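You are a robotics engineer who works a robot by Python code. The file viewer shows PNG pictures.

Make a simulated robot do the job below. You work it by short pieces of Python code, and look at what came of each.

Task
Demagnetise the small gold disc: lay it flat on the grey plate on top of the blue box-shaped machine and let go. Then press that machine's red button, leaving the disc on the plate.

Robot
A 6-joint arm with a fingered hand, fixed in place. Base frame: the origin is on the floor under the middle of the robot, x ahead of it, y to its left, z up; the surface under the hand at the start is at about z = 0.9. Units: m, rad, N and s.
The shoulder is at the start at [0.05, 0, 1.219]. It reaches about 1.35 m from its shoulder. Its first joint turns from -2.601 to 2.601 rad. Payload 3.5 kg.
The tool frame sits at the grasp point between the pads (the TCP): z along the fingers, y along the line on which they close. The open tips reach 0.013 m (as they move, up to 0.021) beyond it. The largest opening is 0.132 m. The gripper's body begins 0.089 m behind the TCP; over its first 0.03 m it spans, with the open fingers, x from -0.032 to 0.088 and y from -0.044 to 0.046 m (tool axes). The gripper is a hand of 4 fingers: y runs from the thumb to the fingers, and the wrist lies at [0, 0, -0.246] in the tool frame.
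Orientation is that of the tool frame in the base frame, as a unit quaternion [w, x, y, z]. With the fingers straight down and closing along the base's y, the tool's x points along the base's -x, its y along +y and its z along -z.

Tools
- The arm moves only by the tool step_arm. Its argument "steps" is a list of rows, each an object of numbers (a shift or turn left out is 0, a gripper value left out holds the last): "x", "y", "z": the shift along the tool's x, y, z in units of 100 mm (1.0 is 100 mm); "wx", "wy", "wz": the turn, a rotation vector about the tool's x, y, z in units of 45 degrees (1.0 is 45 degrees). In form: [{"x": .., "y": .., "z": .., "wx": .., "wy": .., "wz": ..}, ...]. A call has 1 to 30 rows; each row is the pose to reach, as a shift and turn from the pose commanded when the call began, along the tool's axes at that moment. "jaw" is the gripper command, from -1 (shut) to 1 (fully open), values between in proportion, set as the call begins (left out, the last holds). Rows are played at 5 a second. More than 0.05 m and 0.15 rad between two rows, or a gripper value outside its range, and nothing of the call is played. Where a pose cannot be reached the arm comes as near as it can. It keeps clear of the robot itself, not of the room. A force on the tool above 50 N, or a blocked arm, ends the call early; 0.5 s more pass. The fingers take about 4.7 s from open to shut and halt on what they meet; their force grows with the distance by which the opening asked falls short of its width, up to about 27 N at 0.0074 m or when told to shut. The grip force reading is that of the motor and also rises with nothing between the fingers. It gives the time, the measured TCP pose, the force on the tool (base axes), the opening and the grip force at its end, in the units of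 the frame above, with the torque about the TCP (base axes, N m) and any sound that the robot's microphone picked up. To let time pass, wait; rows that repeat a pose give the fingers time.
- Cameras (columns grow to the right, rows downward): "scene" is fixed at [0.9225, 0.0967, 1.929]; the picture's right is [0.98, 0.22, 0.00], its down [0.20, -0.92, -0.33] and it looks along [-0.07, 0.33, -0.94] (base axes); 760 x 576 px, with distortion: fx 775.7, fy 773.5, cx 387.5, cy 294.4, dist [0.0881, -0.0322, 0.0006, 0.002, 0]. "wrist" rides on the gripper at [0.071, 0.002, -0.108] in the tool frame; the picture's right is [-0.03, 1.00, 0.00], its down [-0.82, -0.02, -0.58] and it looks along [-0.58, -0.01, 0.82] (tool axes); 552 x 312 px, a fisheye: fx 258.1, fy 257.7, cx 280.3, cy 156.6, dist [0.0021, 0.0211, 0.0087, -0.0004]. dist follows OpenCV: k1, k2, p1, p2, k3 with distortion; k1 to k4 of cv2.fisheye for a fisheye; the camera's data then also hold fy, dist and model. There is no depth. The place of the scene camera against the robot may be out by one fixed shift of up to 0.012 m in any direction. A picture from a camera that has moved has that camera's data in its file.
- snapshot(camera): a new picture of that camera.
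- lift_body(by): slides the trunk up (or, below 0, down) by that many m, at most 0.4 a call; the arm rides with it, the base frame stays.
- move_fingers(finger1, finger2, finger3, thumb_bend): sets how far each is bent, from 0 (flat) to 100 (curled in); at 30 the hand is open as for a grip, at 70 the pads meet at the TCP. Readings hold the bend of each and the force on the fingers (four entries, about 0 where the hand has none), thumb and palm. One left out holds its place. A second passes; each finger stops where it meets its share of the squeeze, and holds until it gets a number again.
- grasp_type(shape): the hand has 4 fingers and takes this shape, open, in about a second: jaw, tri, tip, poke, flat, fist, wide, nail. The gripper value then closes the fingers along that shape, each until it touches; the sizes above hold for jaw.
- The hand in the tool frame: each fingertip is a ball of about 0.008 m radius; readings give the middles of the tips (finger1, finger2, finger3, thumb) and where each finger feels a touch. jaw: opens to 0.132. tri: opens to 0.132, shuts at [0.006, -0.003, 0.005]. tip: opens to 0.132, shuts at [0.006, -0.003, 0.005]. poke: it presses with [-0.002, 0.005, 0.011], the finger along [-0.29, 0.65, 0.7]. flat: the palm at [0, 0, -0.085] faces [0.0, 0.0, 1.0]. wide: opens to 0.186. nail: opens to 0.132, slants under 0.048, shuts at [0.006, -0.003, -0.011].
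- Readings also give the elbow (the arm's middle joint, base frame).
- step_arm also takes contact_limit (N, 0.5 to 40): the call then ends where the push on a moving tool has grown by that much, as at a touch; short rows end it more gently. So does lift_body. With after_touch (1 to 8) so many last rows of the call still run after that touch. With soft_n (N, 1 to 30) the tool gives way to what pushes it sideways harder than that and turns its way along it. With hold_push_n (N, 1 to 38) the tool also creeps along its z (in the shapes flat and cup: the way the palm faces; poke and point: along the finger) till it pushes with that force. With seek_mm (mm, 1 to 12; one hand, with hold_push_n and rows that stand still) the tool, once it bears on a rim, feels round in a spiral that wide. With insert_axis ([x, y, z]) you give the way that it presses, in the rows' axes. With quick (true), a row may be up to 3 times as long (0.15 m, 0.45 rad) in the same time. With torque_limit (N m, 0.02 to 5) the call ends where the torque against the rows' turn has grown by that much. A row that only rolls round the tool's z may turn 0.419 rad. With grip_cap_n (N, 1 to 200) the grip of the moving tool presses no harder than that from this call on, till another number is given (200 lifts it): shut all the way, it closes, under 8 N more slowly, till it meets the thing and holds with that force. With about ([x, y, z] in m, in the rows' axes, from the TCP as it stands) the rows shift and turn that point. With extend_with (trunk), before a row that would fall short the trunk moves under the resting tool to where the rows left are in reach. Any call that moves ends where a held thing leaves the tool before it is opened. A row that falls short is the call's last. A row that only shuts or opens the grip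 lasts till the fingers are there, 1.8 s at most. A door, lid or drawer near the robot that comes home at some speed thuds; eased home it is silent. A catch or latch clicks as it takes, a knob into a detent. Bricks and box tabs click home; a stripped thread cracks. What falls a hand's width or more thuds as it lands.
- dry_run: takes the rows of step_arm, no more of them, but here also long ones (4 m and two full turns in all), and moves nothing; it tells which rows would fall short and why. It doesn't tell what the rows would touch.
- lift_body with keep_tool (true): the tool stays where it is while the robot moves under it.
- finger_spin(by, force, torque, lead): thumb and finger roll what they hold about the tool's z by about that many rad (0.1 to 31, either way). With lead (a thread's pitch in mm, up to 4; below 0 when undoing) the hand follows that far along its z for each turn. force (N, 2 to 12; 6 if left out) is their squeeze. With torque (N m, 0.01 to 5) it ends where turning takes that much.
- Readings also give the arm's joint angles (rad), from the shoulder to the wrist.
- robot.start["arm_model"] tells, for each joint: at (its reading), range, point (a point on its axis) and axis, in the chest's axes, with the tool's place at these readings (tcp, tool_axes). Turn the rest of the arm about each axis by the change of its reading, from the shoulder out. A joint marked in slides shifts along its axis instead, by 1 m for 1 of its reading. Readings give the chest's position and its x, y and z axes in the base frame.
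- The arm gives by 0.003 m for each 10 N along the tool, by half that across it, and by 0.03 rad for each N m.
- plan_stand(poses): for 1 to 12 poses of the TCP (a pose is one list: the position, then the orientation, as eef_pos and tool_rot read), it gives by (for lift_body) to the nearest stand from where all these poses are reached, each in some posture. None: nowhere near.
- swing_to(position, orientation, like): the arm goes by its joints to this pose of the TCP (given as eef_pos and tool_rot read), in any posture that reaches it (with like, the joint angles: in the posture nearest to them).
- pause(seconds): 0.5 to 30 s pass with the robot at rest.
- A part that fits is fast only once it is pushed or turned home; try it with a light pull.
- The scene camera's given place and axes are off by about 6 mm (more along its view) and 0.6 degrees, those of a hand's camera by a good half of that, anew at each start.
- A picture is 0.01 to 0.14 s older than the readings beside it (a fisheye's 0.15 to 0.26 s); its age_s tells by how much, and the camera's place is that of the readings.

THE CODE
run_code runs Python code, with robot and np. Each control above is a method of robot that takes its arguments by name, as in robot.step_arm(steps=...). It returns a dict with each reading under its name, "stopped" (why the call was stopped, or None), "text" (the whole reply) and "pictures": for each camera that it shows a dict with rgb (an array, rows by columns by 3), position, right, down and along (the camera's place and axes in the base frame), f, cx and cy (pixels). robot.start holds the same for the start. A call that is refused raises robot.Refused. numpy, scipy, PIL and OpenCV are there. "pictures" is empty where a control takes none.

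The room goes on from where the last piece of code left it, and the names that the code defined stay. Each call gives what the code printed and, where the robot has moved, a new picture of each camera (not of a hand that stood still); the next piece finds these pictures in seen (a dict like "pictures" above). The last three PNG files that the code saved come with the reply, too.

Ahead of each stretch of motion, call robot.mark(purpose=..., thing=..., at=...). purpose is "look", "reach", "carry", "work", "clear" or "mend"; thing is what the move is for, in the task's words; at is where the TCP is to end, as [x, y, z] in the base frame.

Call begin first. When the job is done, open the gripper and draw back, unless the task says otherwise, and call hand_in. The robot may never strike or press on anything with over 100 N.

Request:
begin()

```text
The code runs in /workdir/runs/start0.
time: 0.0
eef_pos: [0.9533, -0.1432, 0.9724]
tool_rot: [0.001, 0.0, 1.0, 0.0]
force: [0.2, -0.1, -0.1]
wrist_torque: [0.05, -0.02, -0.02]
finger_gap: 0.1319
finger_force: 0.0
shape: jaw
bend: [30.0, 30.0, 30.0, 30.0]
finger forces: [0.1, 0.1, 0.0, 0.0, 0.0, 0.0]
fingertips: [[0.018, 0.0744, 0.0049], [-0.0186, 0.0736, 0.0049], [-0.0185, -0.0742, 0.0056], [0.0179, -0.0736, 0.0053]]
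joint angles: [0.159, 0.0, 0.19, 0.246, 0.0, -1.571, -1.73]
elbow: [0.8557, -0.1281, 1.219]
trunk travel left (down, up): [-0.884, 0.086]
chest position: [-0.0001, 0.0001, 1.2185]
chest axes: [[1.0, 0.0, 0.0], [0.0, 1.0, 0.0], [0.0, 0.0, 1.0]]
at 0 s; pictures: scene, wrist
```

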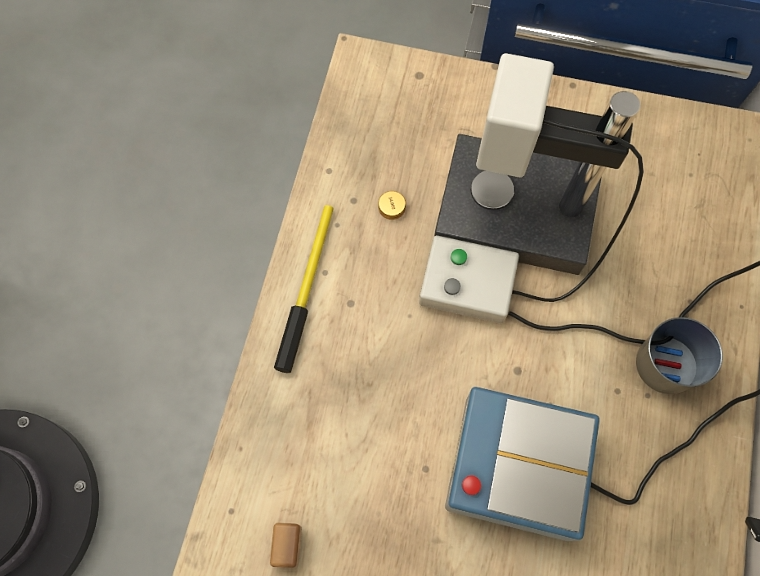

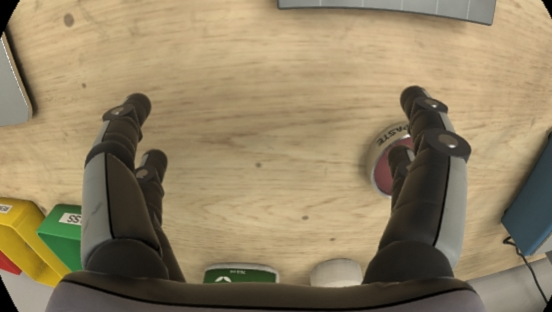

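```python
from PIL import Image
import cv2
s=robot.start
print(s.keys())
for k,v in s['pictures'].items():
    print(k,{a:b for a,b in v.items() if a!='rgb'})
print(s['arm_model'])
im=Image.fromarray(s['pictures']['scene']['rgb'])
im.resize((1520,1152),Image.LANCZOS).save('scene2.png')
im.crop((362,175,422,235)).resize((900,900),Image.BICUBIC).save('disc.png')
im.crop((430,370,620,560)).resize((1140,1140),Image.BICUBIC).save('box.png')
```

```text
dict_keys(['stopped', 'text', 'time', 'eef_pos', 'tool_rot', 'force', 'wrist_torque', 'finger_gap', 'finger_force', 'shape', 'bend', 'finger forces', 'fingertips', 'joint angles', 'elbow', 'trunk travel left (down, up)', 'chest position', 'chest axes', 'pictures', 'arm_model'])
scene {'position': array([0.9225, 0.0967, 1.929 ]), 'right': array([0.9764, 0.216 , 0.    ]), 'down': array([ 0.2036, -0.9204, -0.3337]), 'along': array([-0.0721,  0.3258, -0.9427]), 'f': 775.7, 'cx': 387.5, 'cy': 294.4, 'fy': 773.5, 'dist': array([ 0.0881, -0.0322,  0.0006,  0.002 ,  0.    ]), 'model': 'radial', 'age_s': 0.101}
wrist {'position': array([ 0.8837, -0.1434,  1.08  ]), 'right': array([2.440e-02, 9.997e-01, 1.000e-04]), 'down': array([ 0.8164, -0.02  ,  0.5773]), 'along': array([ 0.5771, -0.014 , -0.8165]), 'f': 258.1, 'cx': 280.3, 'cy': 156.6, 'fy': 257.7, 'dist': array([ 0.0021,  0.0211,  0.0087, -0.0004]), 'model': 'fisheye', 'age_s': 0.218}
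{'at': [0.15865, 0.0, 0.18937, 0.24592, -0.00017, -1.5708, -1.72945], 'range': [[-2.56563, 2.56563], [0.0, 0.0], [0.0, 0.31416], [0.0, 0.31416], [-2.86234, 2.86234], [-2.00713, 2.00713], [-3.00197, 3.00197]], 'point': [[0.05, 0.0, -0.11], [0.05, 0.0, 0.0], [0.5925, -0.0868, 0.0], [0.8551, -0.1288, 0.0], [0.8551, -0.1288, 0.0], [0.9538, -0.1446, 0.0], [0.9538, -0.1446, -0.065]], 'axis': [[0.0, 0.0, -1.0], [0.0, 0.0, 0.0], [0.9875, -0.1579, 0.0], [0.9875, -0.1579, 0.0], [0.9875, -0.1579, 0.0], [-0.1579, -0.9874, 0.0001], [-0.0001, -0.0001, -1.0]], 'slides': [False, False, True, True, False, False, False], 'tcp': [0.9538, -0.1446, -0.2463], 'tool_axes': [[-1.0, 0.0, 0.0001], [0.0, 1.0, -0.0001], [-0.0001, -0.0001, -1.0]]}
at 0 s; pictures: scene2.png, disc.png, box.png
```

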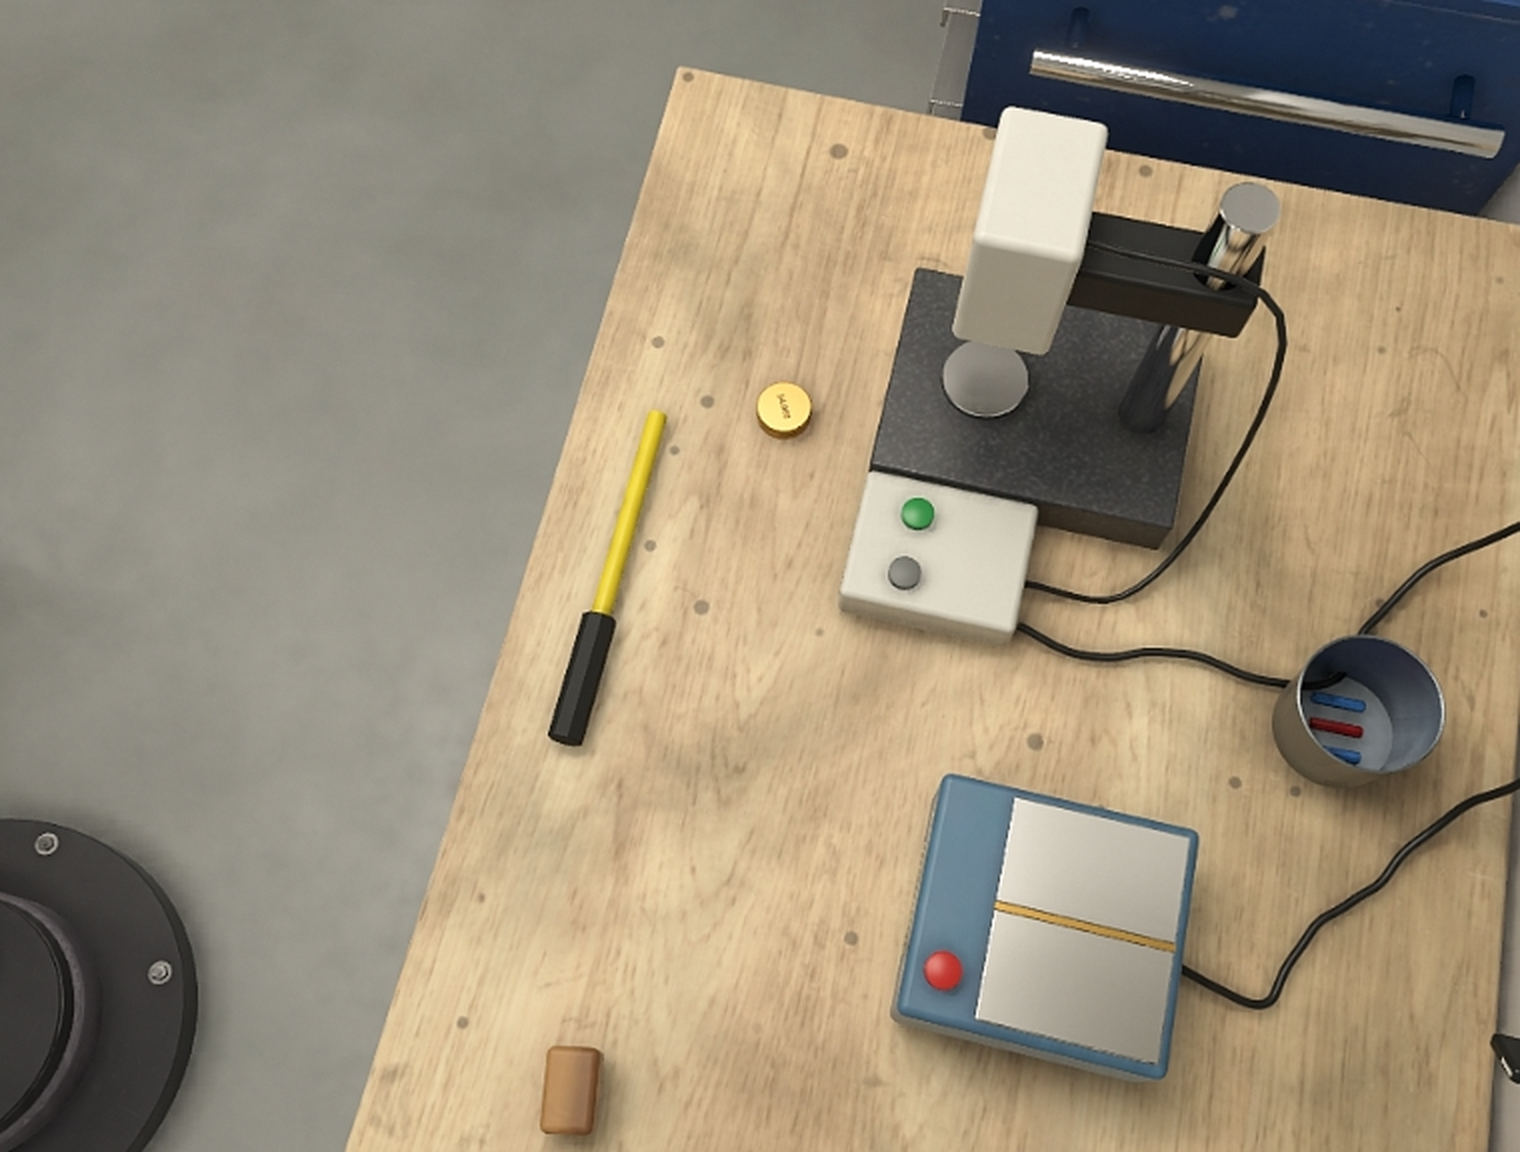

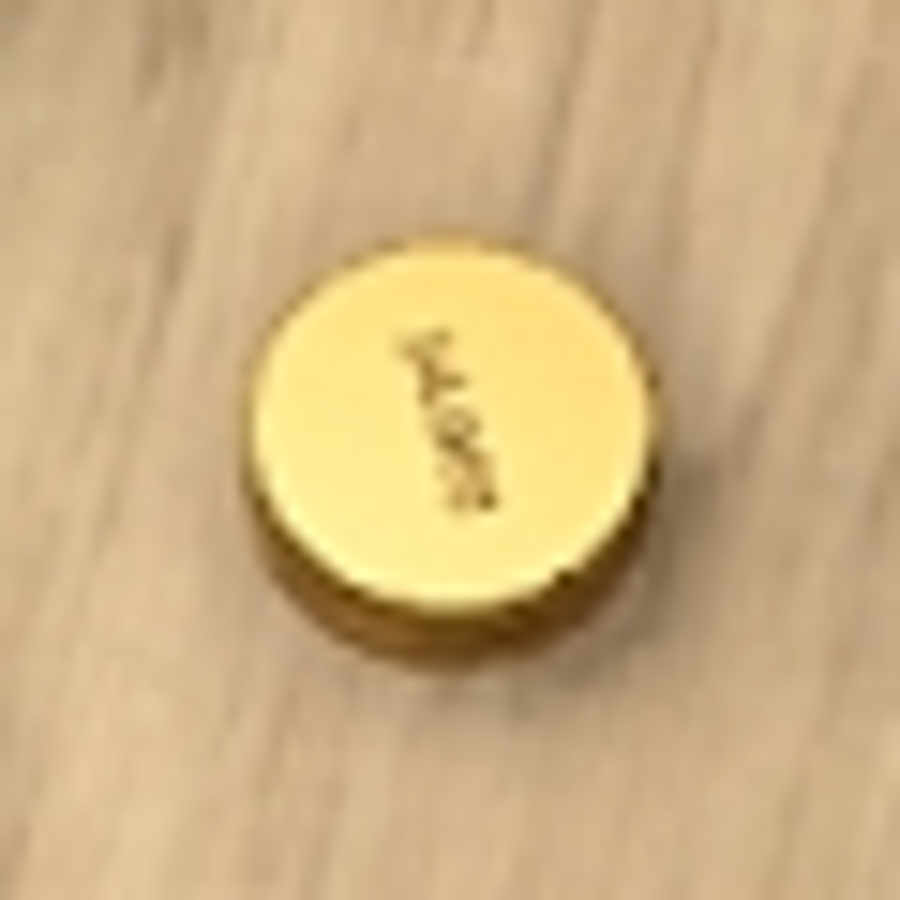

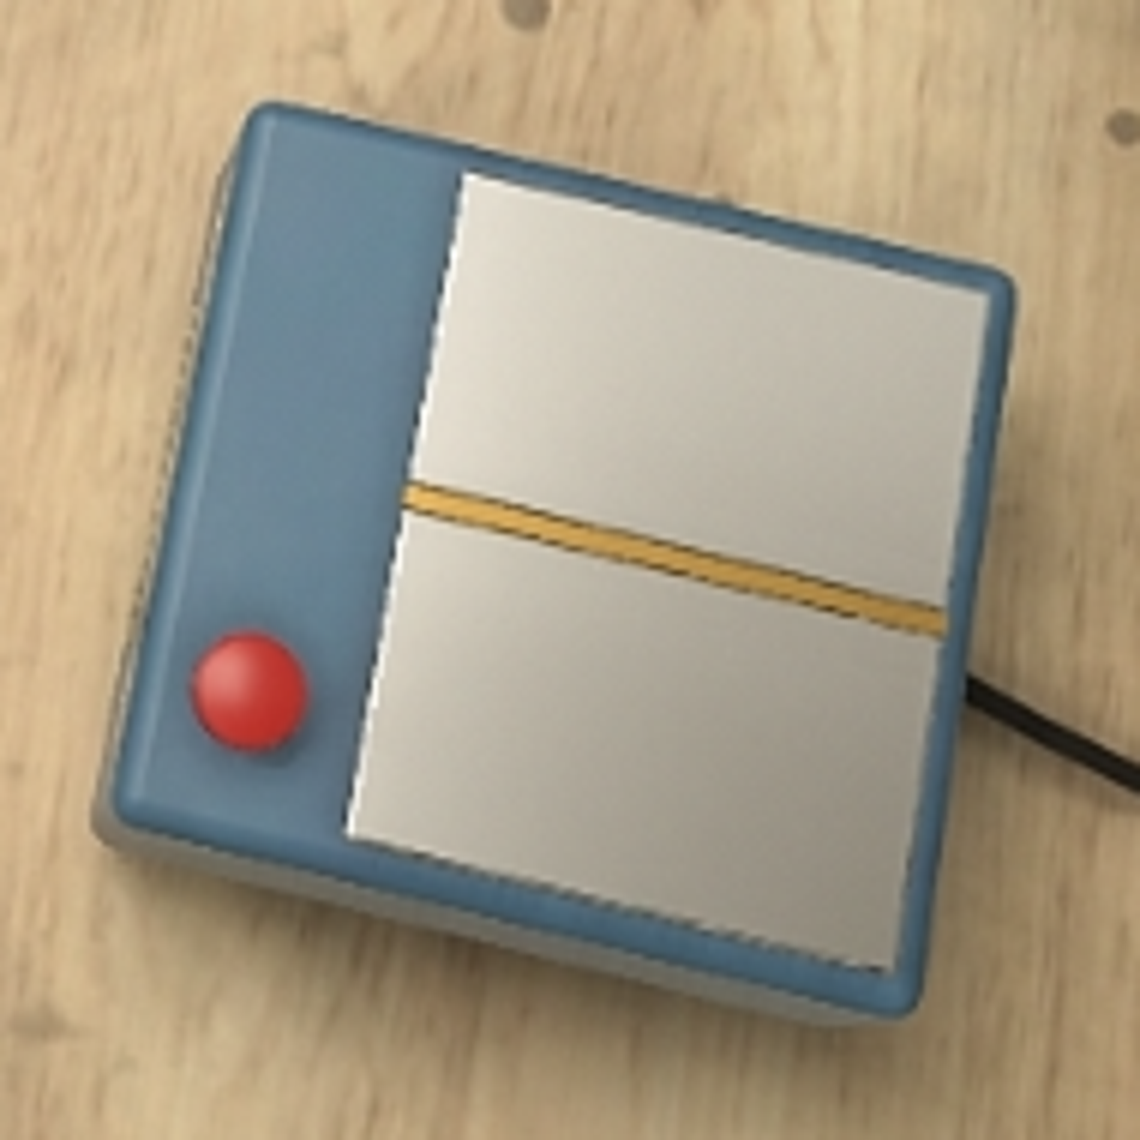

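```python
from scipy.spatial.transform import Rotation as R
def ray(c,u,v):
    K=np.array([[c['f'],0,c['cx']],[0,c['fy'],c['cy']],[0,0,1]])
    p=np.array([[[u,v]]],float)
    if c['model']=='fisheye': q=cv2.fisheye.undistortPoints(p,K,np.array(c['dist']))[0,0]
    else: q=cv2.undistortPoints(p,K,np.array(c['dist']))[0,0]
    d=q[0]*np.array(c['right'])+q[1]*np.array(c['down'])+np.array(c['along'])
    return d/np.linalg.norm(d)
def hit(c,u,v,z):
    d=ray(c,u,v);o=np.array(c['position']);return o+d*(z-o[2])/d[2]
def proj(c,P):
    K=np.array([[c['f'],0,c['cx']],[0,c['fy'],c['cy']],[0,0,1]])
    P=np.atleast_2d(P)-np.array(c['position'])
    Q=np.stack([P@c['right'],P@c['down'],P@c['along']],1)
    if c['model']=='fisheye': return cv2.fisheye.projectPoints(Q[None],np.zeros(3),np.zeros(3),K,np.array(c['dist']))[0][0]
    return cv2.projectPoints(Q,np.zeros(3),np.zeros(3),K,np.array(c['dist']))[0][:,0]
def tri(obs):
    A=np.zeros((3,3));b=np.zeros(3)
    for c,u,v in obs:
        d=ray(c,u,v);M=np.eye(3)-np.outer(d,d);A+=M;b+=M@np.array(c['position'])
    P=np.linalg.solve(A,b)
    return P,[np.round(proj(c,P)[0]-[u,v],1) for c,u,v in obs]
np.set_printoptions(precision=4,suppress=True)
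S0=s['pictures']['scene'];W0=s['pictures']['wrist']
for n,(u,v,z) in dict(disc=(391.7,202.8,.912),discL=(378.2,202.8,.912),discR=(405.3,202.8,.912),discB=(391.7,215.3,.912),discBb=(391.7,219.3,.9),btn=(471.2,484.6,.97),pl1=(507,398.5,.96),pl2=(594,418.7,.96),pl3=(578.3,531.5,.96),pl4=(487.4,508,.96),
   boxb=(445,510,.9),boxt=(448.5,506,.96),ctl1=(420,304,.9),ctl2=(435,236,.93),base1=(458,134,.93),head1=(488,119,1.15),head2=(501,54,1.15),head3=(477,168,1.05),stick1=(329,206,.905),stick2=(283,371,.91),cork=(286,544,.92),cup=(685,352,1.0),tab=(339,33,.9),tab2=(173,575,.9)).items():
    print(n,hit(S0,u,v,z))
for n,(u,v,z) in dict(paste=(400,160,.92),boxc=(503,225,.9),boxc2=(551,140,.9)).items():
    print(n,hit(W0,u,v,z))
Image.fromarray(W0['rgb']).resize((1656,936),Image.BICUBIC).save('w.png')
```

```text
disc [0.8201 0.5874 0.912 ]
discL [0.801  0.5832 0.912 ]
discR [0.8394 0.5917 0.912 ]
discB [0.8244 0.5679 0.912 ]
discBb [0.8246 0.5672 0.9   ]
btn [0.9994 0.213  0.97  ]
pl1 [1.0254 0.3279 0.96  ]
pl2 [1.1343 0.3266 0.96  ]
pl3 [1.1324 0.1895 0.96  ]
pl4 [1.0238 0.1917 0.96  ]
boxb [0.9781 0.1833 0.9   ]
boxt [0.978  0.1837 0.96  ]
ctl1 [0.8913 0.4482 0.9   ]
ctl2 [0.8923 0.5414 0.93  ]
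base1 [0.8929 0.7088 0.93  ]
head1 [0.9293 0.6006 1.15  ]
head2 [0.9285 0.6905 1.15  ]
head3 [0.9293 0.5919 1.05  ]
stick1 [0.7313 0.566  0.905 ]
stick2 [0.7311 0.3116 0.91  ]
cork [0.7938 0.1003 0.92  ]
cup [1.2221 0.4232 1.    ]
tab [0.6736 0.8653 0.9   ]
tab2 [0.6651 0.0369 0.9   ]
paste [ 1.0026 -0.0474  0.92  ]
boxc [1.1499 0.1966 0.9   ]
boxc2 [0.9941 0.1862 0.9   ]
at 0 s; pictures: w.png
```

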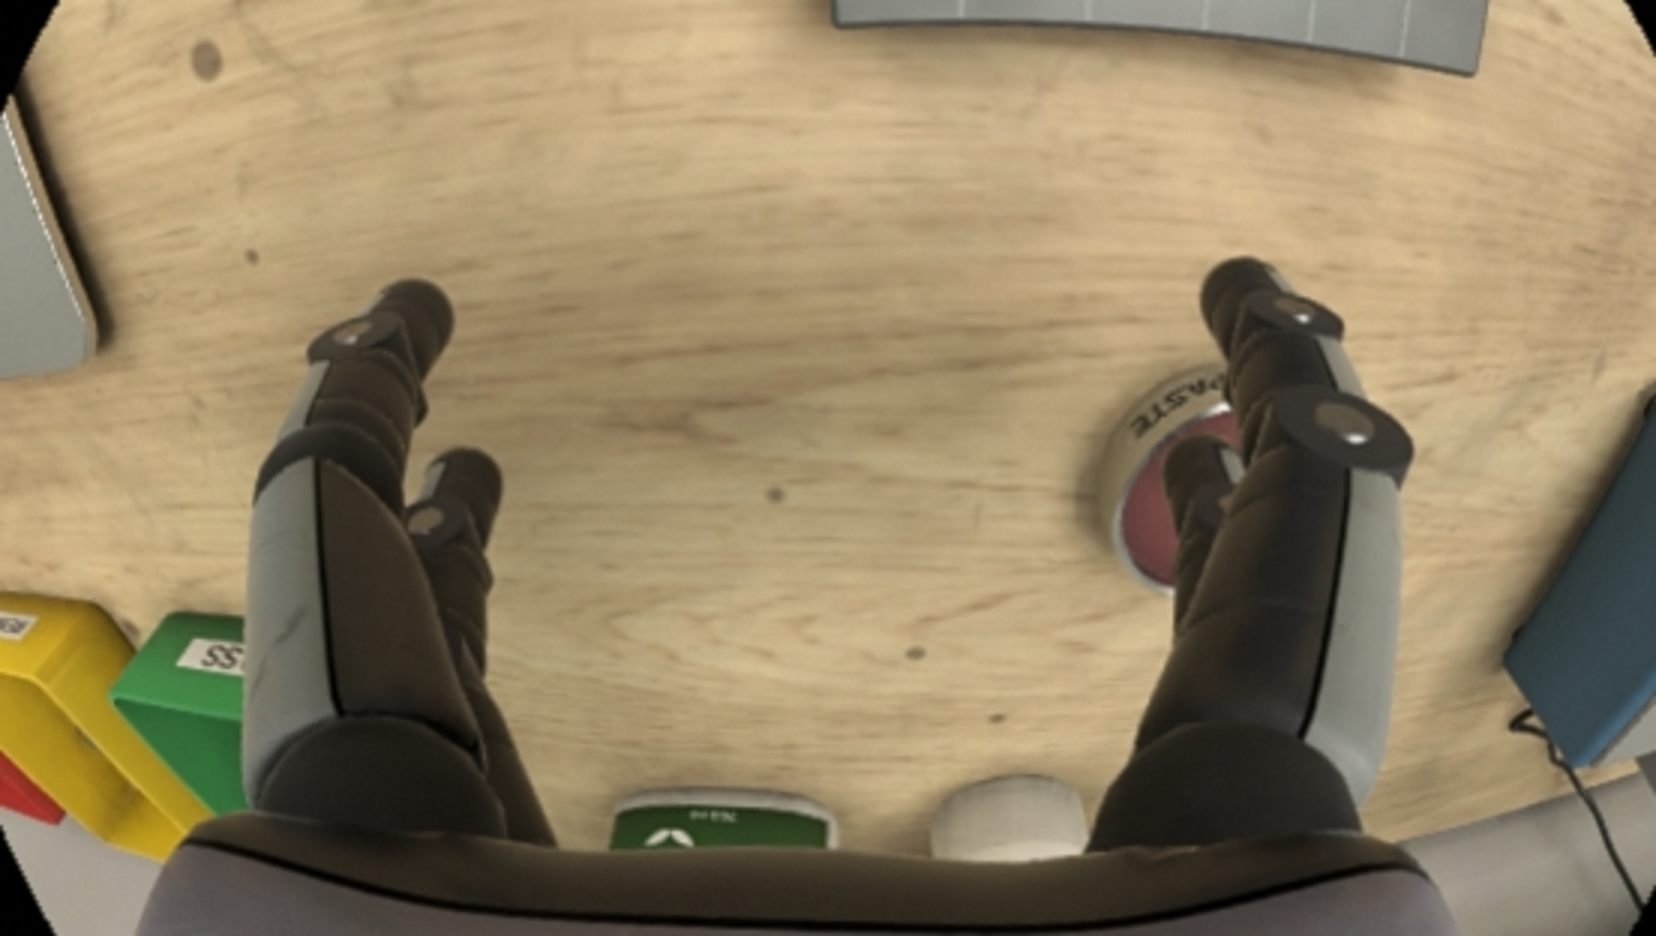

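```python
from scipy.interpolate import CubicSpline
last=s
def Rq(q): return R.from_quat([q[1],q[2],q[3],q[0]])
RD=Rq([0,0,1,0])
cmdp=np.array(s['eef_pos']);cmdR=RD
def bez(P,n=400):
    from math import comb
    P=np.array(P,float);m=len(P)-1;t=np.linspace(0,1,n)[:,None]
    return sum(comb(m,i)*t**i*(1-t)**(m-i)*P[i] for i in range(m+1))
def ease(n,a=0.25):
    t=(np.arange(n)+.5)/n
    v=np.minimum(1,np.minimum(t,1-t)/a);v=np.sin(v*np.pi/2)
    return np.cumsum(v)/v.sum()
def plan(ctrl,n,R1=None,a=0.25):
    C=bez([cmdp]+list(ctrl));L=np.r_[0,np.cumsum(np.linalg.norm(np.diff(C,axis=0),axis=1))]
    e=ease(n,a);pts=np.stack([np.interp(e*L[-1],L,C[:,i]) for i in range(3)],1)
    rv=np.zeros(3) if R1 is None else (cmdR.inv()*R1).as_rotvec()
    rows=[]
    for p,f in zip(pts,e):
        d=cmdR.inv().apply(p-cmdp)*10;w=rv*f/(np.pi/4)
        rows.append(dict(x=float(d[0]),y=float(d[1]),z=float(d[2]),wx=float(w[0]),wy=float(w[1]),wz=float(w[2])))
    return rows,pts
rows,pts=plan([[0.95,-0.12,1.07],[0.86,0.15,1.04],[0.82,0.56,1.04],[0.82,0.587,0.975]],22)
print(pts,np.linalg.norm(np.diff(pts,axis=0),axis=1).max())
print(robot.dry_run(steps=rows)['text'])
print(robot.plan_stand(poses=[[0.82,0.587,0.92,0,0,1,0],[1.08,0.26,1.03,0,0,1,0],[1.0,0.21,0.98,0,0,1,0]])['text'])
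```

```text
[[ 0.953  -0.1414  0.9783]
 [ 0.9507 -0.1323  0.9933]
 [ 0.9448 -0.1104  1.0099]
 [ 0.9361 -0.0776  1.0224]
 [ 0.9261 -0.0383  1.0306]
 [ 0.916   0.0032  1.0356]
 [ 0.9064  0.0451  1.0384]
 [ 0.8972  0.0872  1.0398]
 [ 0.8885  0.1294  1.0402]
 [ 0.8801  0.1716  1.0397]
 [ 0.8721  0.214   1.0386]
 [ 0.8645  0.2563  1.0368]
 [ 0.8573  0.2987  1.0345]
 [ 0.8505  0.3412  1.0315]
 [ 0.844   0.3836  1.0278]
 [ 0.838   0.426   1.0233]
 [ 0.8323  0.4683  1.0176]
 [ 0.8274  0.5087  1.0103]
 [ 0.8236  0.5437  1.0014]
 [ 0.8211  0.5697  0.991 ]
 [ 0.8201  0.5838  0.9802]
 [ 0.82    0.587   0.975 ]] 0.04308152827660154
would fall short: row 1, 2, 3, 4, 5, 6, 7, 8, 9, 10, 11, 12, 13, 14, 15, 16, 17, 18, 19, 20, 21, 22 (row 1: the arm can't take that pose from this posture; short by 0.006 m and 0.0 rad; no clear posture reaches the last pose from here; with extend_with the robot looks for a place from which the rows are in reach)
fingertips at the last pose, as now bent (base frame): [[0.802, 0.66, 0.97], [0.838, 0.66, 0.97], [0.838, 0.512, 0.97], [0.802, 0.512, 0.97]]
by: None
at 0 s; pictures: scene, wrist
```

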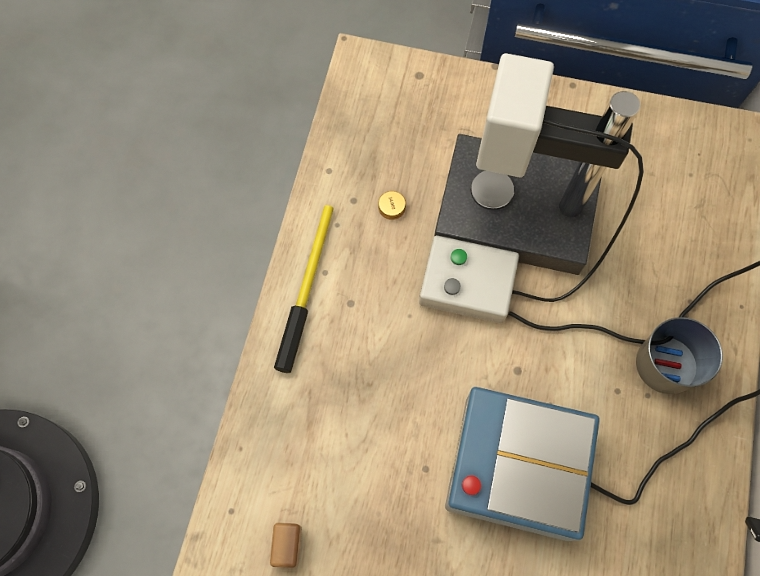

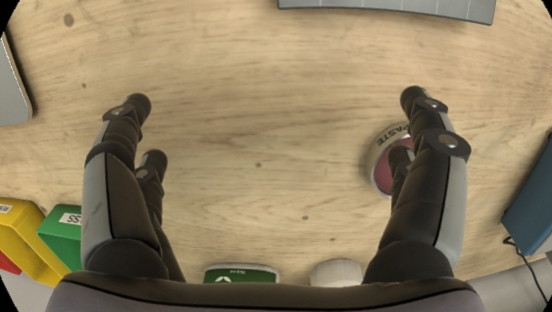

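```python
z0=cmdp[2]
rows,pts=plan([[0.945,0.10,z0],[0.82,0.22,z0],[0.82,0.587,z0]],22)
print(pts)
print(robot.dry_run(steps=rows)['text'])
for p in [[0.82,0.587,0.92,0,0,1,0],[1.08,0.26,1.03,0,0,1,0],[1.0,0.21,0.98,0,0,1,0]]:
    print(robot.plan_stand(poses=[p])['text'])
print(robot.dry_run(steps=[dict(z=0.02),dict(z=0.1),dict(z=0.3)])['text'])
for z in (.9,.92,.94):
    print(z,hit(W0,278,8,z),hit(W0,492,25,z),'can',hit(W0,395,123,z),hit(W0,404,136,z),hit(W0,388,197,z),hit(W0,366,165,z),hit(W0,371,172,z))
```

```text
[[ 0.9531 -0.1373  0.9724]
 [ 0.9521 -0.1202  0.9724]
 [ 0.9499 -0.0932  0.9724]
 [ 0.9454 -0.0587  0.9724]
 [ 0.9385 -0.0196  0.9724]
 [ 0.9293  0.0207  0.9724]
 [ 0.9185  0.0606  0.9724]
 [ 0.9068  0.1003  0.9724]
 [ 0.8945  0.1398  0.9724]
 [ 0.8824  0.1793  0.9724]
 [ 0.8707  0.219   0.9724]
 [ 0.86    0.2589  0.9724]
 [ 0.8503  0.2991  0.9724]
 [ 0.842   0.3397  0.9724]
 [ 0.835   0.3804  0.9724]
 [ 0.8294  0.4214  0.9724]
 [ 0.8252  0.4625  0.9724]
 [ 0.8224  0.5021  0.9724]
 [ 0.8208  0.5369  0.9724]
 [ 0.8202  0.5639  0.9724]
 [ 0.82    0.5811  0.9724]
 [ 0.82    0.587   0.9724]]
would fall short: row 16 (row 16: the arm can't take that pose from this posture; short by 0.011 m and 0.0 rad; another posture of the arm reaches the last pose; with extend_with the robot looks for a place from which the rows are in reach)
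fingertips at the last pose, as now bent (base frame): [[0.802, 0.66, 0.968], [0.838, 0.66, 0.968], [0.838, 0.512, 0.968], [0.802, 0.512, 0.968]]
by: None
by: None
by: None
would fall short: row 2, 3 (row 2: the arm can't take that pose from this posture; short by 0.01 m and 0.0 rad; no clear posture reaches the last pose from here; with extend_with the robot looks for a place from which the rows are in reach)
fingertips at the last pose, as now bent (base frame): [[0.936, -0.071, 0.938], [0.972, -0.071, 0.938], [0.972, -0.219, 0.938], [0.936, -0.219, 0.938]]
0.9 [ 0.891  -0.1451  0.9   ] [0.8853 0.0269 0.9   ] can [ 0.9788 -0.0497  0.9   ] [ 0.9915 -0.038   0.9   ] [ 1.0651 -0.0361  0.9   ] [ 1.0222 -0.0689  0.9   ] [ 1.0306 -0.0623  0.9   ]
0.92 [ 0.8902 -0.1449  0.92  ] [0.8851 0.008  0.92  ] can [ 0.9682 -0.0601  0.92  ] [ 0.9795 -0.0497  0.92  ] [ 1.0449 -0.048   0.92  ] [ 1.0068 -0.0772  0.92  ] [ 1.0143 -0.0713  0.92  ]
0.94 [ 0.8894 -0.1447  0.94  ] [ 0.8849 -0.0109  0.94  ] can [ 0.9577 -0.0706  0.94  ] [ 0.9676 -0.0614  0.94  ] [ 1.0248 -0.0599  0.94  ] [ 0.9914 -0.0854  0.94  ] [ 0.998  -0.0803  0.94  ]
at 0 s; pictures: scene, wrist
```

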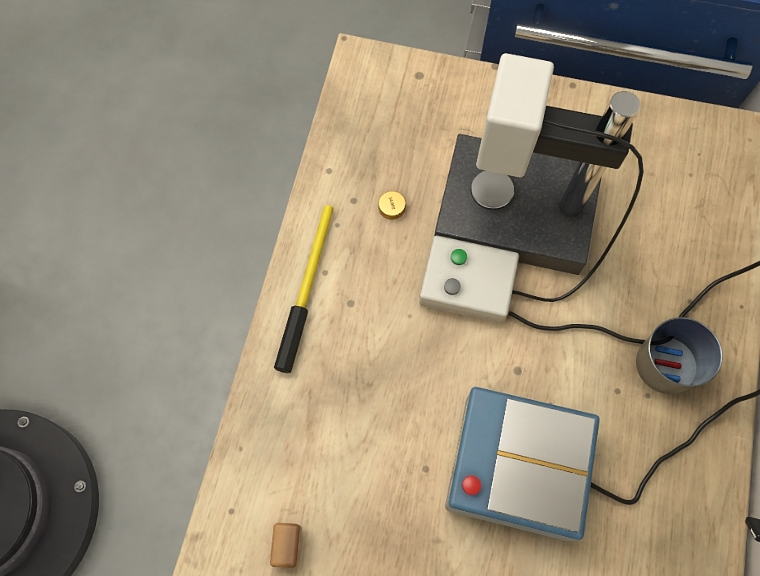

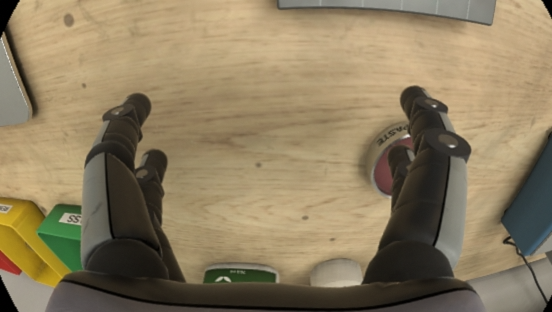

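```python
for n in (20,21,22,23,24,26):
    rows,pts=plan([[0.945,0.10,z0],[0.82,0.22,z0],[0.82,0.587,z0]],n)
    print(n,robot.dry_run(steps=rows)['text'].split('\n')[0])
```

```text
20 would fall short: row 16 (row 16: the arm can't take that pose from this posture; short by 0.012 m and 0.0 rad; another posture of the arm reaches the last pose; with extend_with the robot looks for a place from which the rows are in reach)
21 would fall short: row 16 (row 16: the arm can't take that pose from this posture; short by 0.011 m and 0.0 rad; another posture of the arm reaches the last pose; with extend_with the robot looks for a place from which the rows are in reach)
22 would fall short: row 16 (row 16: the arm can't take that pose from this posture; short by 0.011 m and 0.0 rad; another posture of the arm reaches the last pose; with extend_with the robot looks for a place from which the rows are in reach)
23 every row is in reach
24 every row is in reach
26 every row is in reach
at 0 s; pictures: scene, wrist
```

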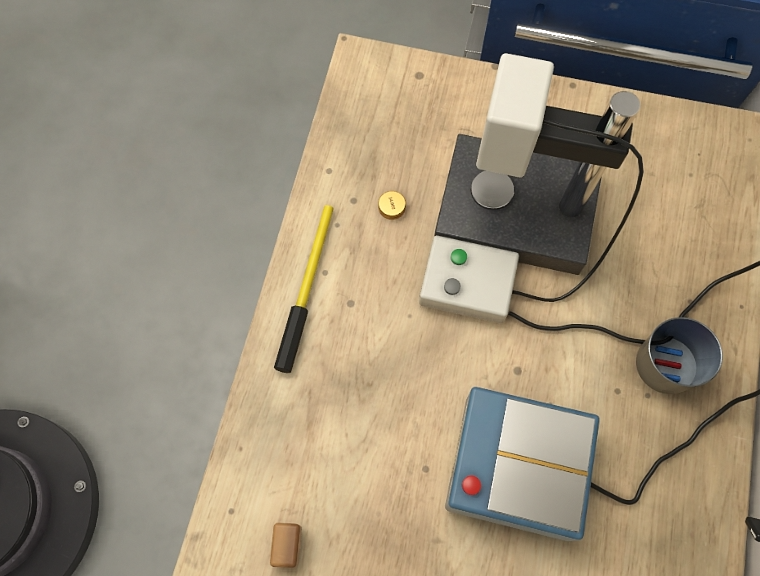

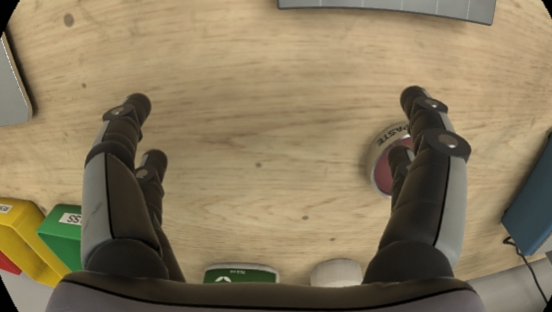

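```python
rows,pts=plan([[0.945,0.10,z0],[0.82,0.22,z0],[0.82,0.587,z0]],24)
robot.mark(purpose="reach",thing="small gold disc",at=[0.82,0.587,0.922])
jw=lambda g: g/0.132*2-1
last=robot.step_arm(steps=rows,jaw=jw(0.056))
cmdp=pts[-1]
print(last['text'])
```

```text
time: 5.2
eef_pos: [0.821, 0.5844, 0.9717]
tool_rot: [0.001, 0.0, 1.0, -0.001]
force: [0.4, 0.2, 0.2]
wrist_torque: [-0.02, -0.02, 0.01]
finger_gap: 0.0557
finger_force: 0.1
shape: jaw
bend: [53.0, 53.0, 53.0, 53.0]
finger forces: [0.1, 0.0, 0.0, 0.0, 0.0, 0.1]
fingertips: [[0.018, 0.0354, 0.0054], [-0.018, 0.0355, 0.0046], [-0.019, -0.0358, 0.0053], [0.0184, -0.0359, 0.0045]]
joint angles: [-0.649, 0.0, 0.222, 0.267, -0.002, -1.573, -0.922]
elbow: [0.7431, 0.5243, 1.2211]
joints allow a turn about the tool's z of: [3.84, -2.094]
trunk travel left (down, up): [-0.884, 0.086]
chest position: [-0.0001, 0.0002, 1.2185]
chest axes: [[1.0, 0.0, 0.0], [0.0, 1.0, -0.0001], [0.0, 0.0001, 1.0]]
at 5 s; pictures: scene, wrist
```

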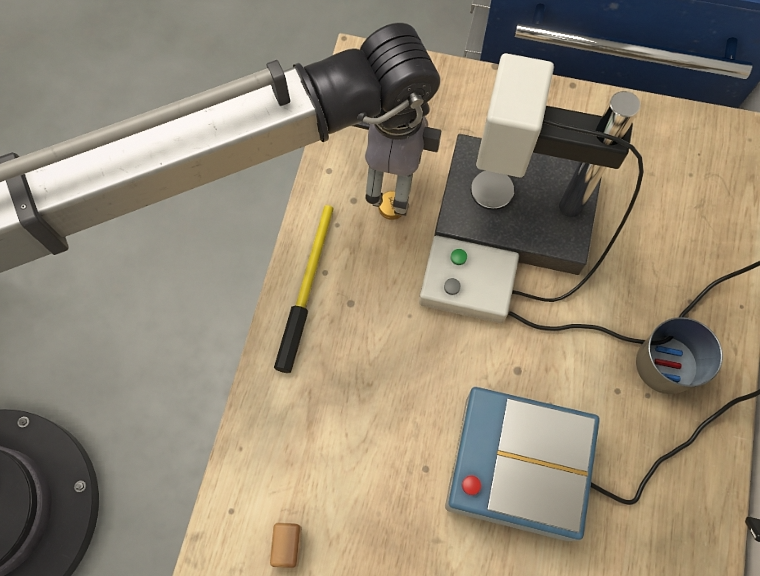

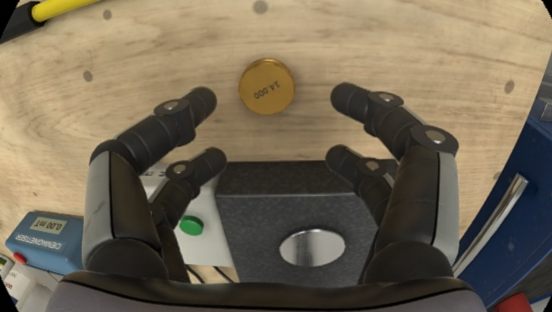

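```python
W1=seen['wrist'];S1=seen['scene']
print({a:b for a,b in W1.items() if a!='rgb'})
def crop(c,box,k,name,marks=()):
    im=Image.fromarray(c['rgb']).crop(box).resize(((box[2]-box[0])*k,(box[3]-box[1])*k),Image.BICUBIC)
    a=np.array(im)
    for u,v in marks: cv2.circle(a,(int((u+.5-box[0])*k),int((v+.5-box[1])*k)),2,(0,255,255),-1)
    Image.fromarray(a).save(name)
hsv=cv2.cvtColor(W1['rgb'],cv2.COLOR_RGB2HSV)
m=(hsv[...,1]>125).astype(np.uint8);m[:50]=0;m[125:]=0;m[:,:230]=0;m[:,305:]=0
cn=max(cv2.findContours(m,cv2.RETR_EXTERNAL,cv2.CHAIN_APPROX_NONE)[0],key=len)[:,0]
def circ(P):
    A=np.c_[2*P[:,:2],np.ones(len(P))];x=np.linalg.lstsq(A,(P[:,:2]**2).sum(1),rcond=None)[0]
    return x[:2],np.sqrt(x[2]+x[0]**2+x[1]**2)
for z in (.905,.91,.914,.92):
    P=np.array([hit(W1,u,v,z) for u,v in cn if v>80]);print(z,circ(P))
c,r=circ(np.array([hit(W1,u,v,.914) for u,v in cn if v>80]))
uv=proj(W1,[c[0],c[1],.914])[0];print(uv,tri([(W1,*uv),(S0,391.7,202.8)]))
tp=np.array(last['eef_pos'])+Rq(last['tool_rot']).apply(last['fingertips'])
th=np.linspace(0,6.28,30)
mk=list(proj(W1,tp))+list(proj(W1,np.c_[c[0]+r*np.cos(th),c[1]+r*np.sin(th),th*0+.914]))+list(proj(W1,np.c_[c[0]+r*np.cos(th),c[1]+r*np.sin(th),th*0+.9])[10:20])
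crop(W1,(170,40,390,200),6,'a.png',mk)
crop(W1,(0,190,130,312),8,'b.png')
crop(S1,(350,150,440,240),10,'c.png',proj(S1,tp))
```

```text
{'position': array([0.75  , 0.5868, 1.081 ]), 'right': array([ 0.0257,  0.9997, -0.0019]), 'down': array([ 0.8162, -0.02  ,  0.5774]), 'along': array([ 0.5772, -0.0164, -0.8164]), 'f': 258.1, 'cx': 280.3, 'cy': 156.6, 'fy': 257.7, 'dist': array([ 0.0021,  0.0211,  0.0087, -0.0004]), 'model': 'fisheye', 'age_s': 0.22}
0.905 (array([0.8148, 0.5746]), np.float64(0.020434142673851713))
0.91 (array([0.8129, 0.5749]), np.float64(0.019853627257002054))
0.914 (array([0.8114, 0.5752]), np.float64(0.019389214923488007))
0.92 (array([0.8092, 0.5756]), np.float64(0.01869259642324053))
[266.0733  89.2453] (array([0.8158, 0.5796, 0.9177]), [array([6.6, 7.6]), array([-4.1,  2.5])])
at 5 s; pictures: a.png, b.png, c.png
```

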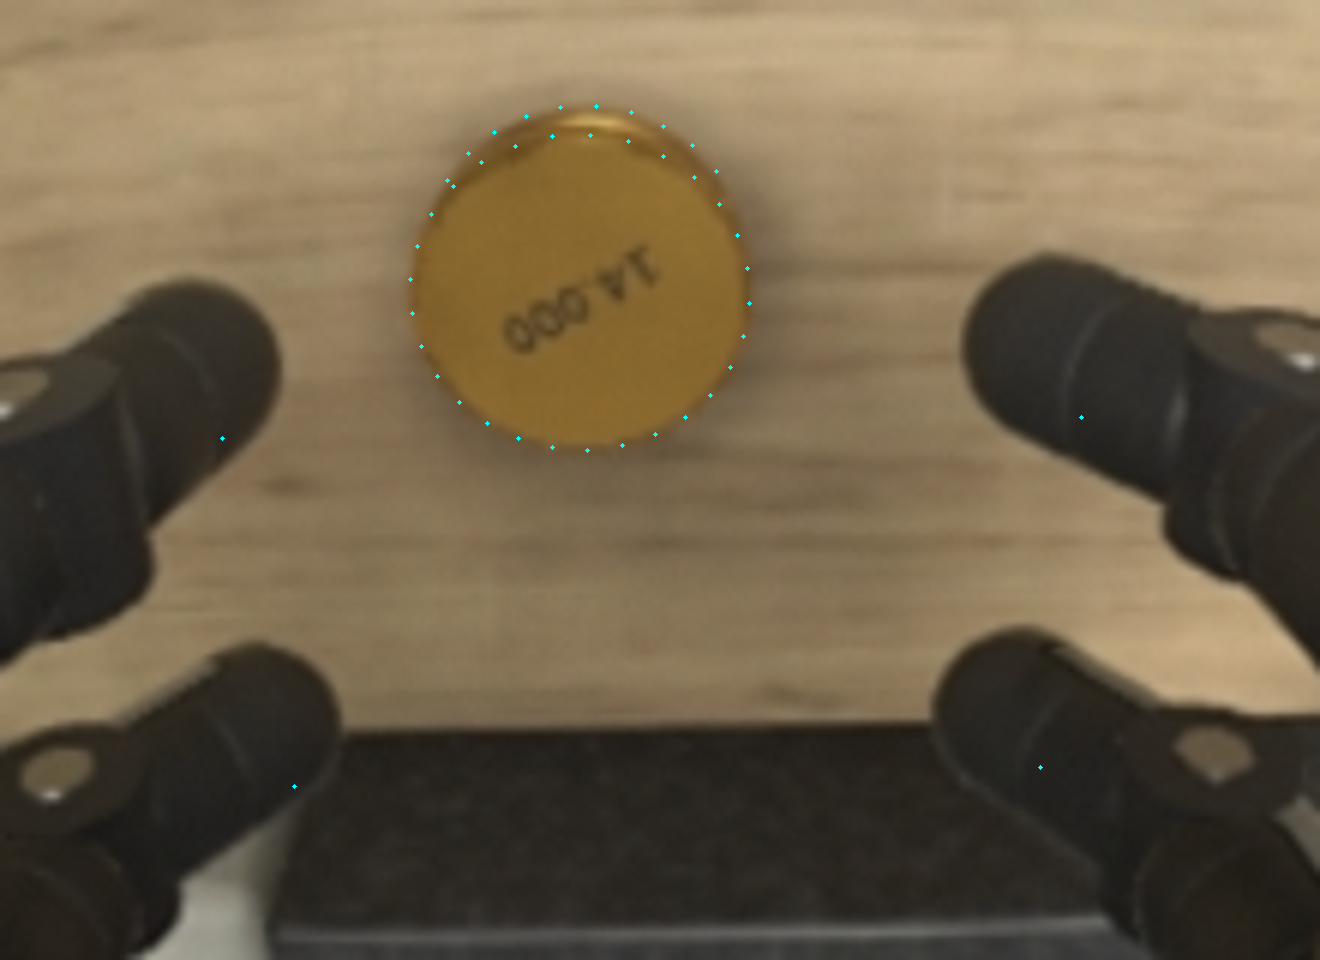

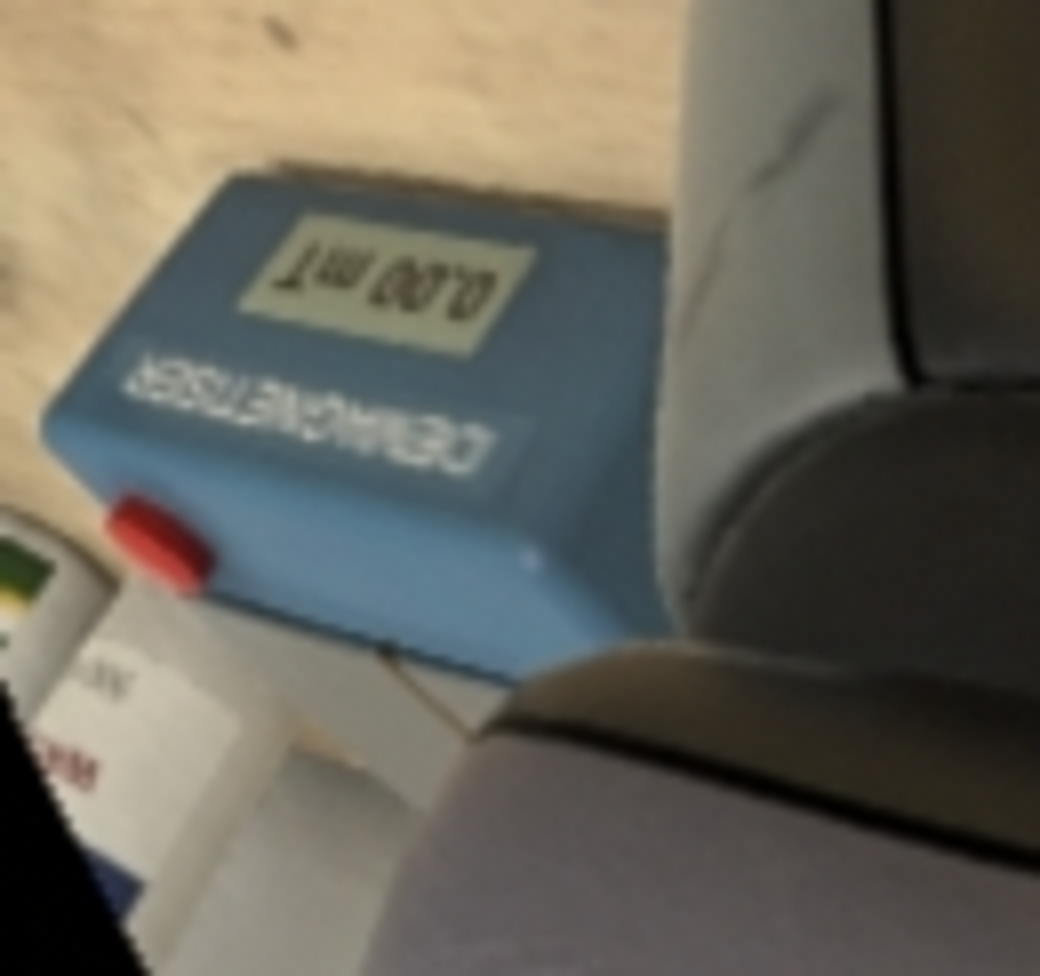

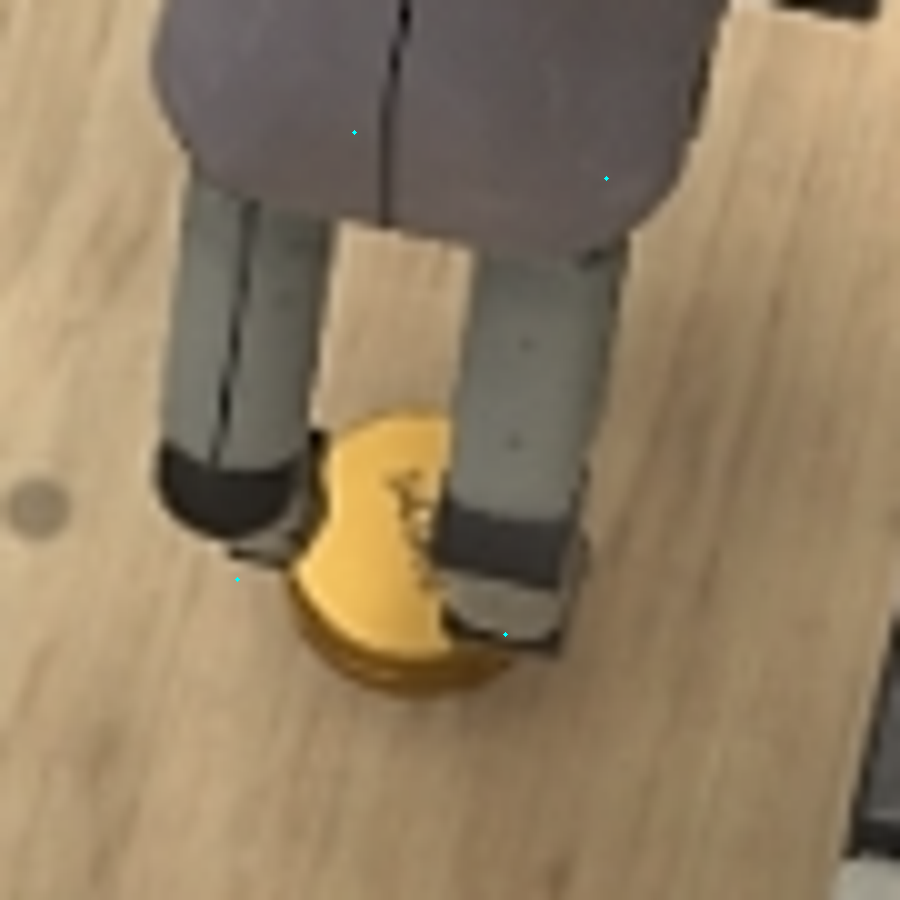

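```python
r1=last
T0=np.array([[.018,.074,.005],[-.018,.074,.005],[-.018,-.074,.005],[.018,-.074,.005]])
T1=np.array([[.018,.0357,.005],[-.018,.0357,.005],[-.018,-.0357,.005],[.018,-.0357,.005]])
def toolcam(c,r):
    Rt=Rq(r['tool_rot']).inv();d={k:v for k,v in c.items()}
    d['position']=Rt.apply(c['position']-np.array(r['eef_pos']))
    for k in('right','down','along'): d[k]=Rt.apply(c[k])
    return d
C0=toolcam(W0,s);C1=toolcam(W1,r1)
print(C0['position'],C1['position'],C0['along'],C1['along'])
crop(W0,(100,70,190,190),8,'a.png',proj(C0,T0))
crop(W0,(370,70,460,190),8,'b.png',proj(C0,T0))
print(proj(C0,T0),proj(C1,T1))
sn=robot.snapshot(camera='wrist');print(sn['text']);print({a:b for a,b in sn['pictures']['wrist'].items() if a!='rgb'})
```

```text
[ 0.0694 -0.0002 -0.1077] [ 0.0708  0.0022 -0.1094] [-0.5755 -0.014   0.8177] [-0.5756 -0.0148  0.8176]
[[423.4912 110.3985]
 [408.1994 165.0643]
 [160.6945 169.9628]
 [143.2615 116.2023]] [[350.5802 109.3803]
 [343.0719 167.0507]
 [218.3046 169.6033]
 [207.325  112.8111]]
taken
{'position': array([0.75  , 0.5868, 1.081 ]), 'right': array([ 0.0257,  0.9997, -0.0019]), 'down': array([ 0.8162, -0.02  ,  0.5774]), 'along': array([ 0.5772, -0.0164, -0.8164]), 'f': 258.1, 'cx': 280.3, 'cy': 156.6, 'fy': 257.7, 'dist': array([ 0.0021,  0.0211,  0.0087, -0.0004]), 'model': 'fisheye', 'age_s': 0.22}
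at 5 s; pictures: a.png, b.png
```

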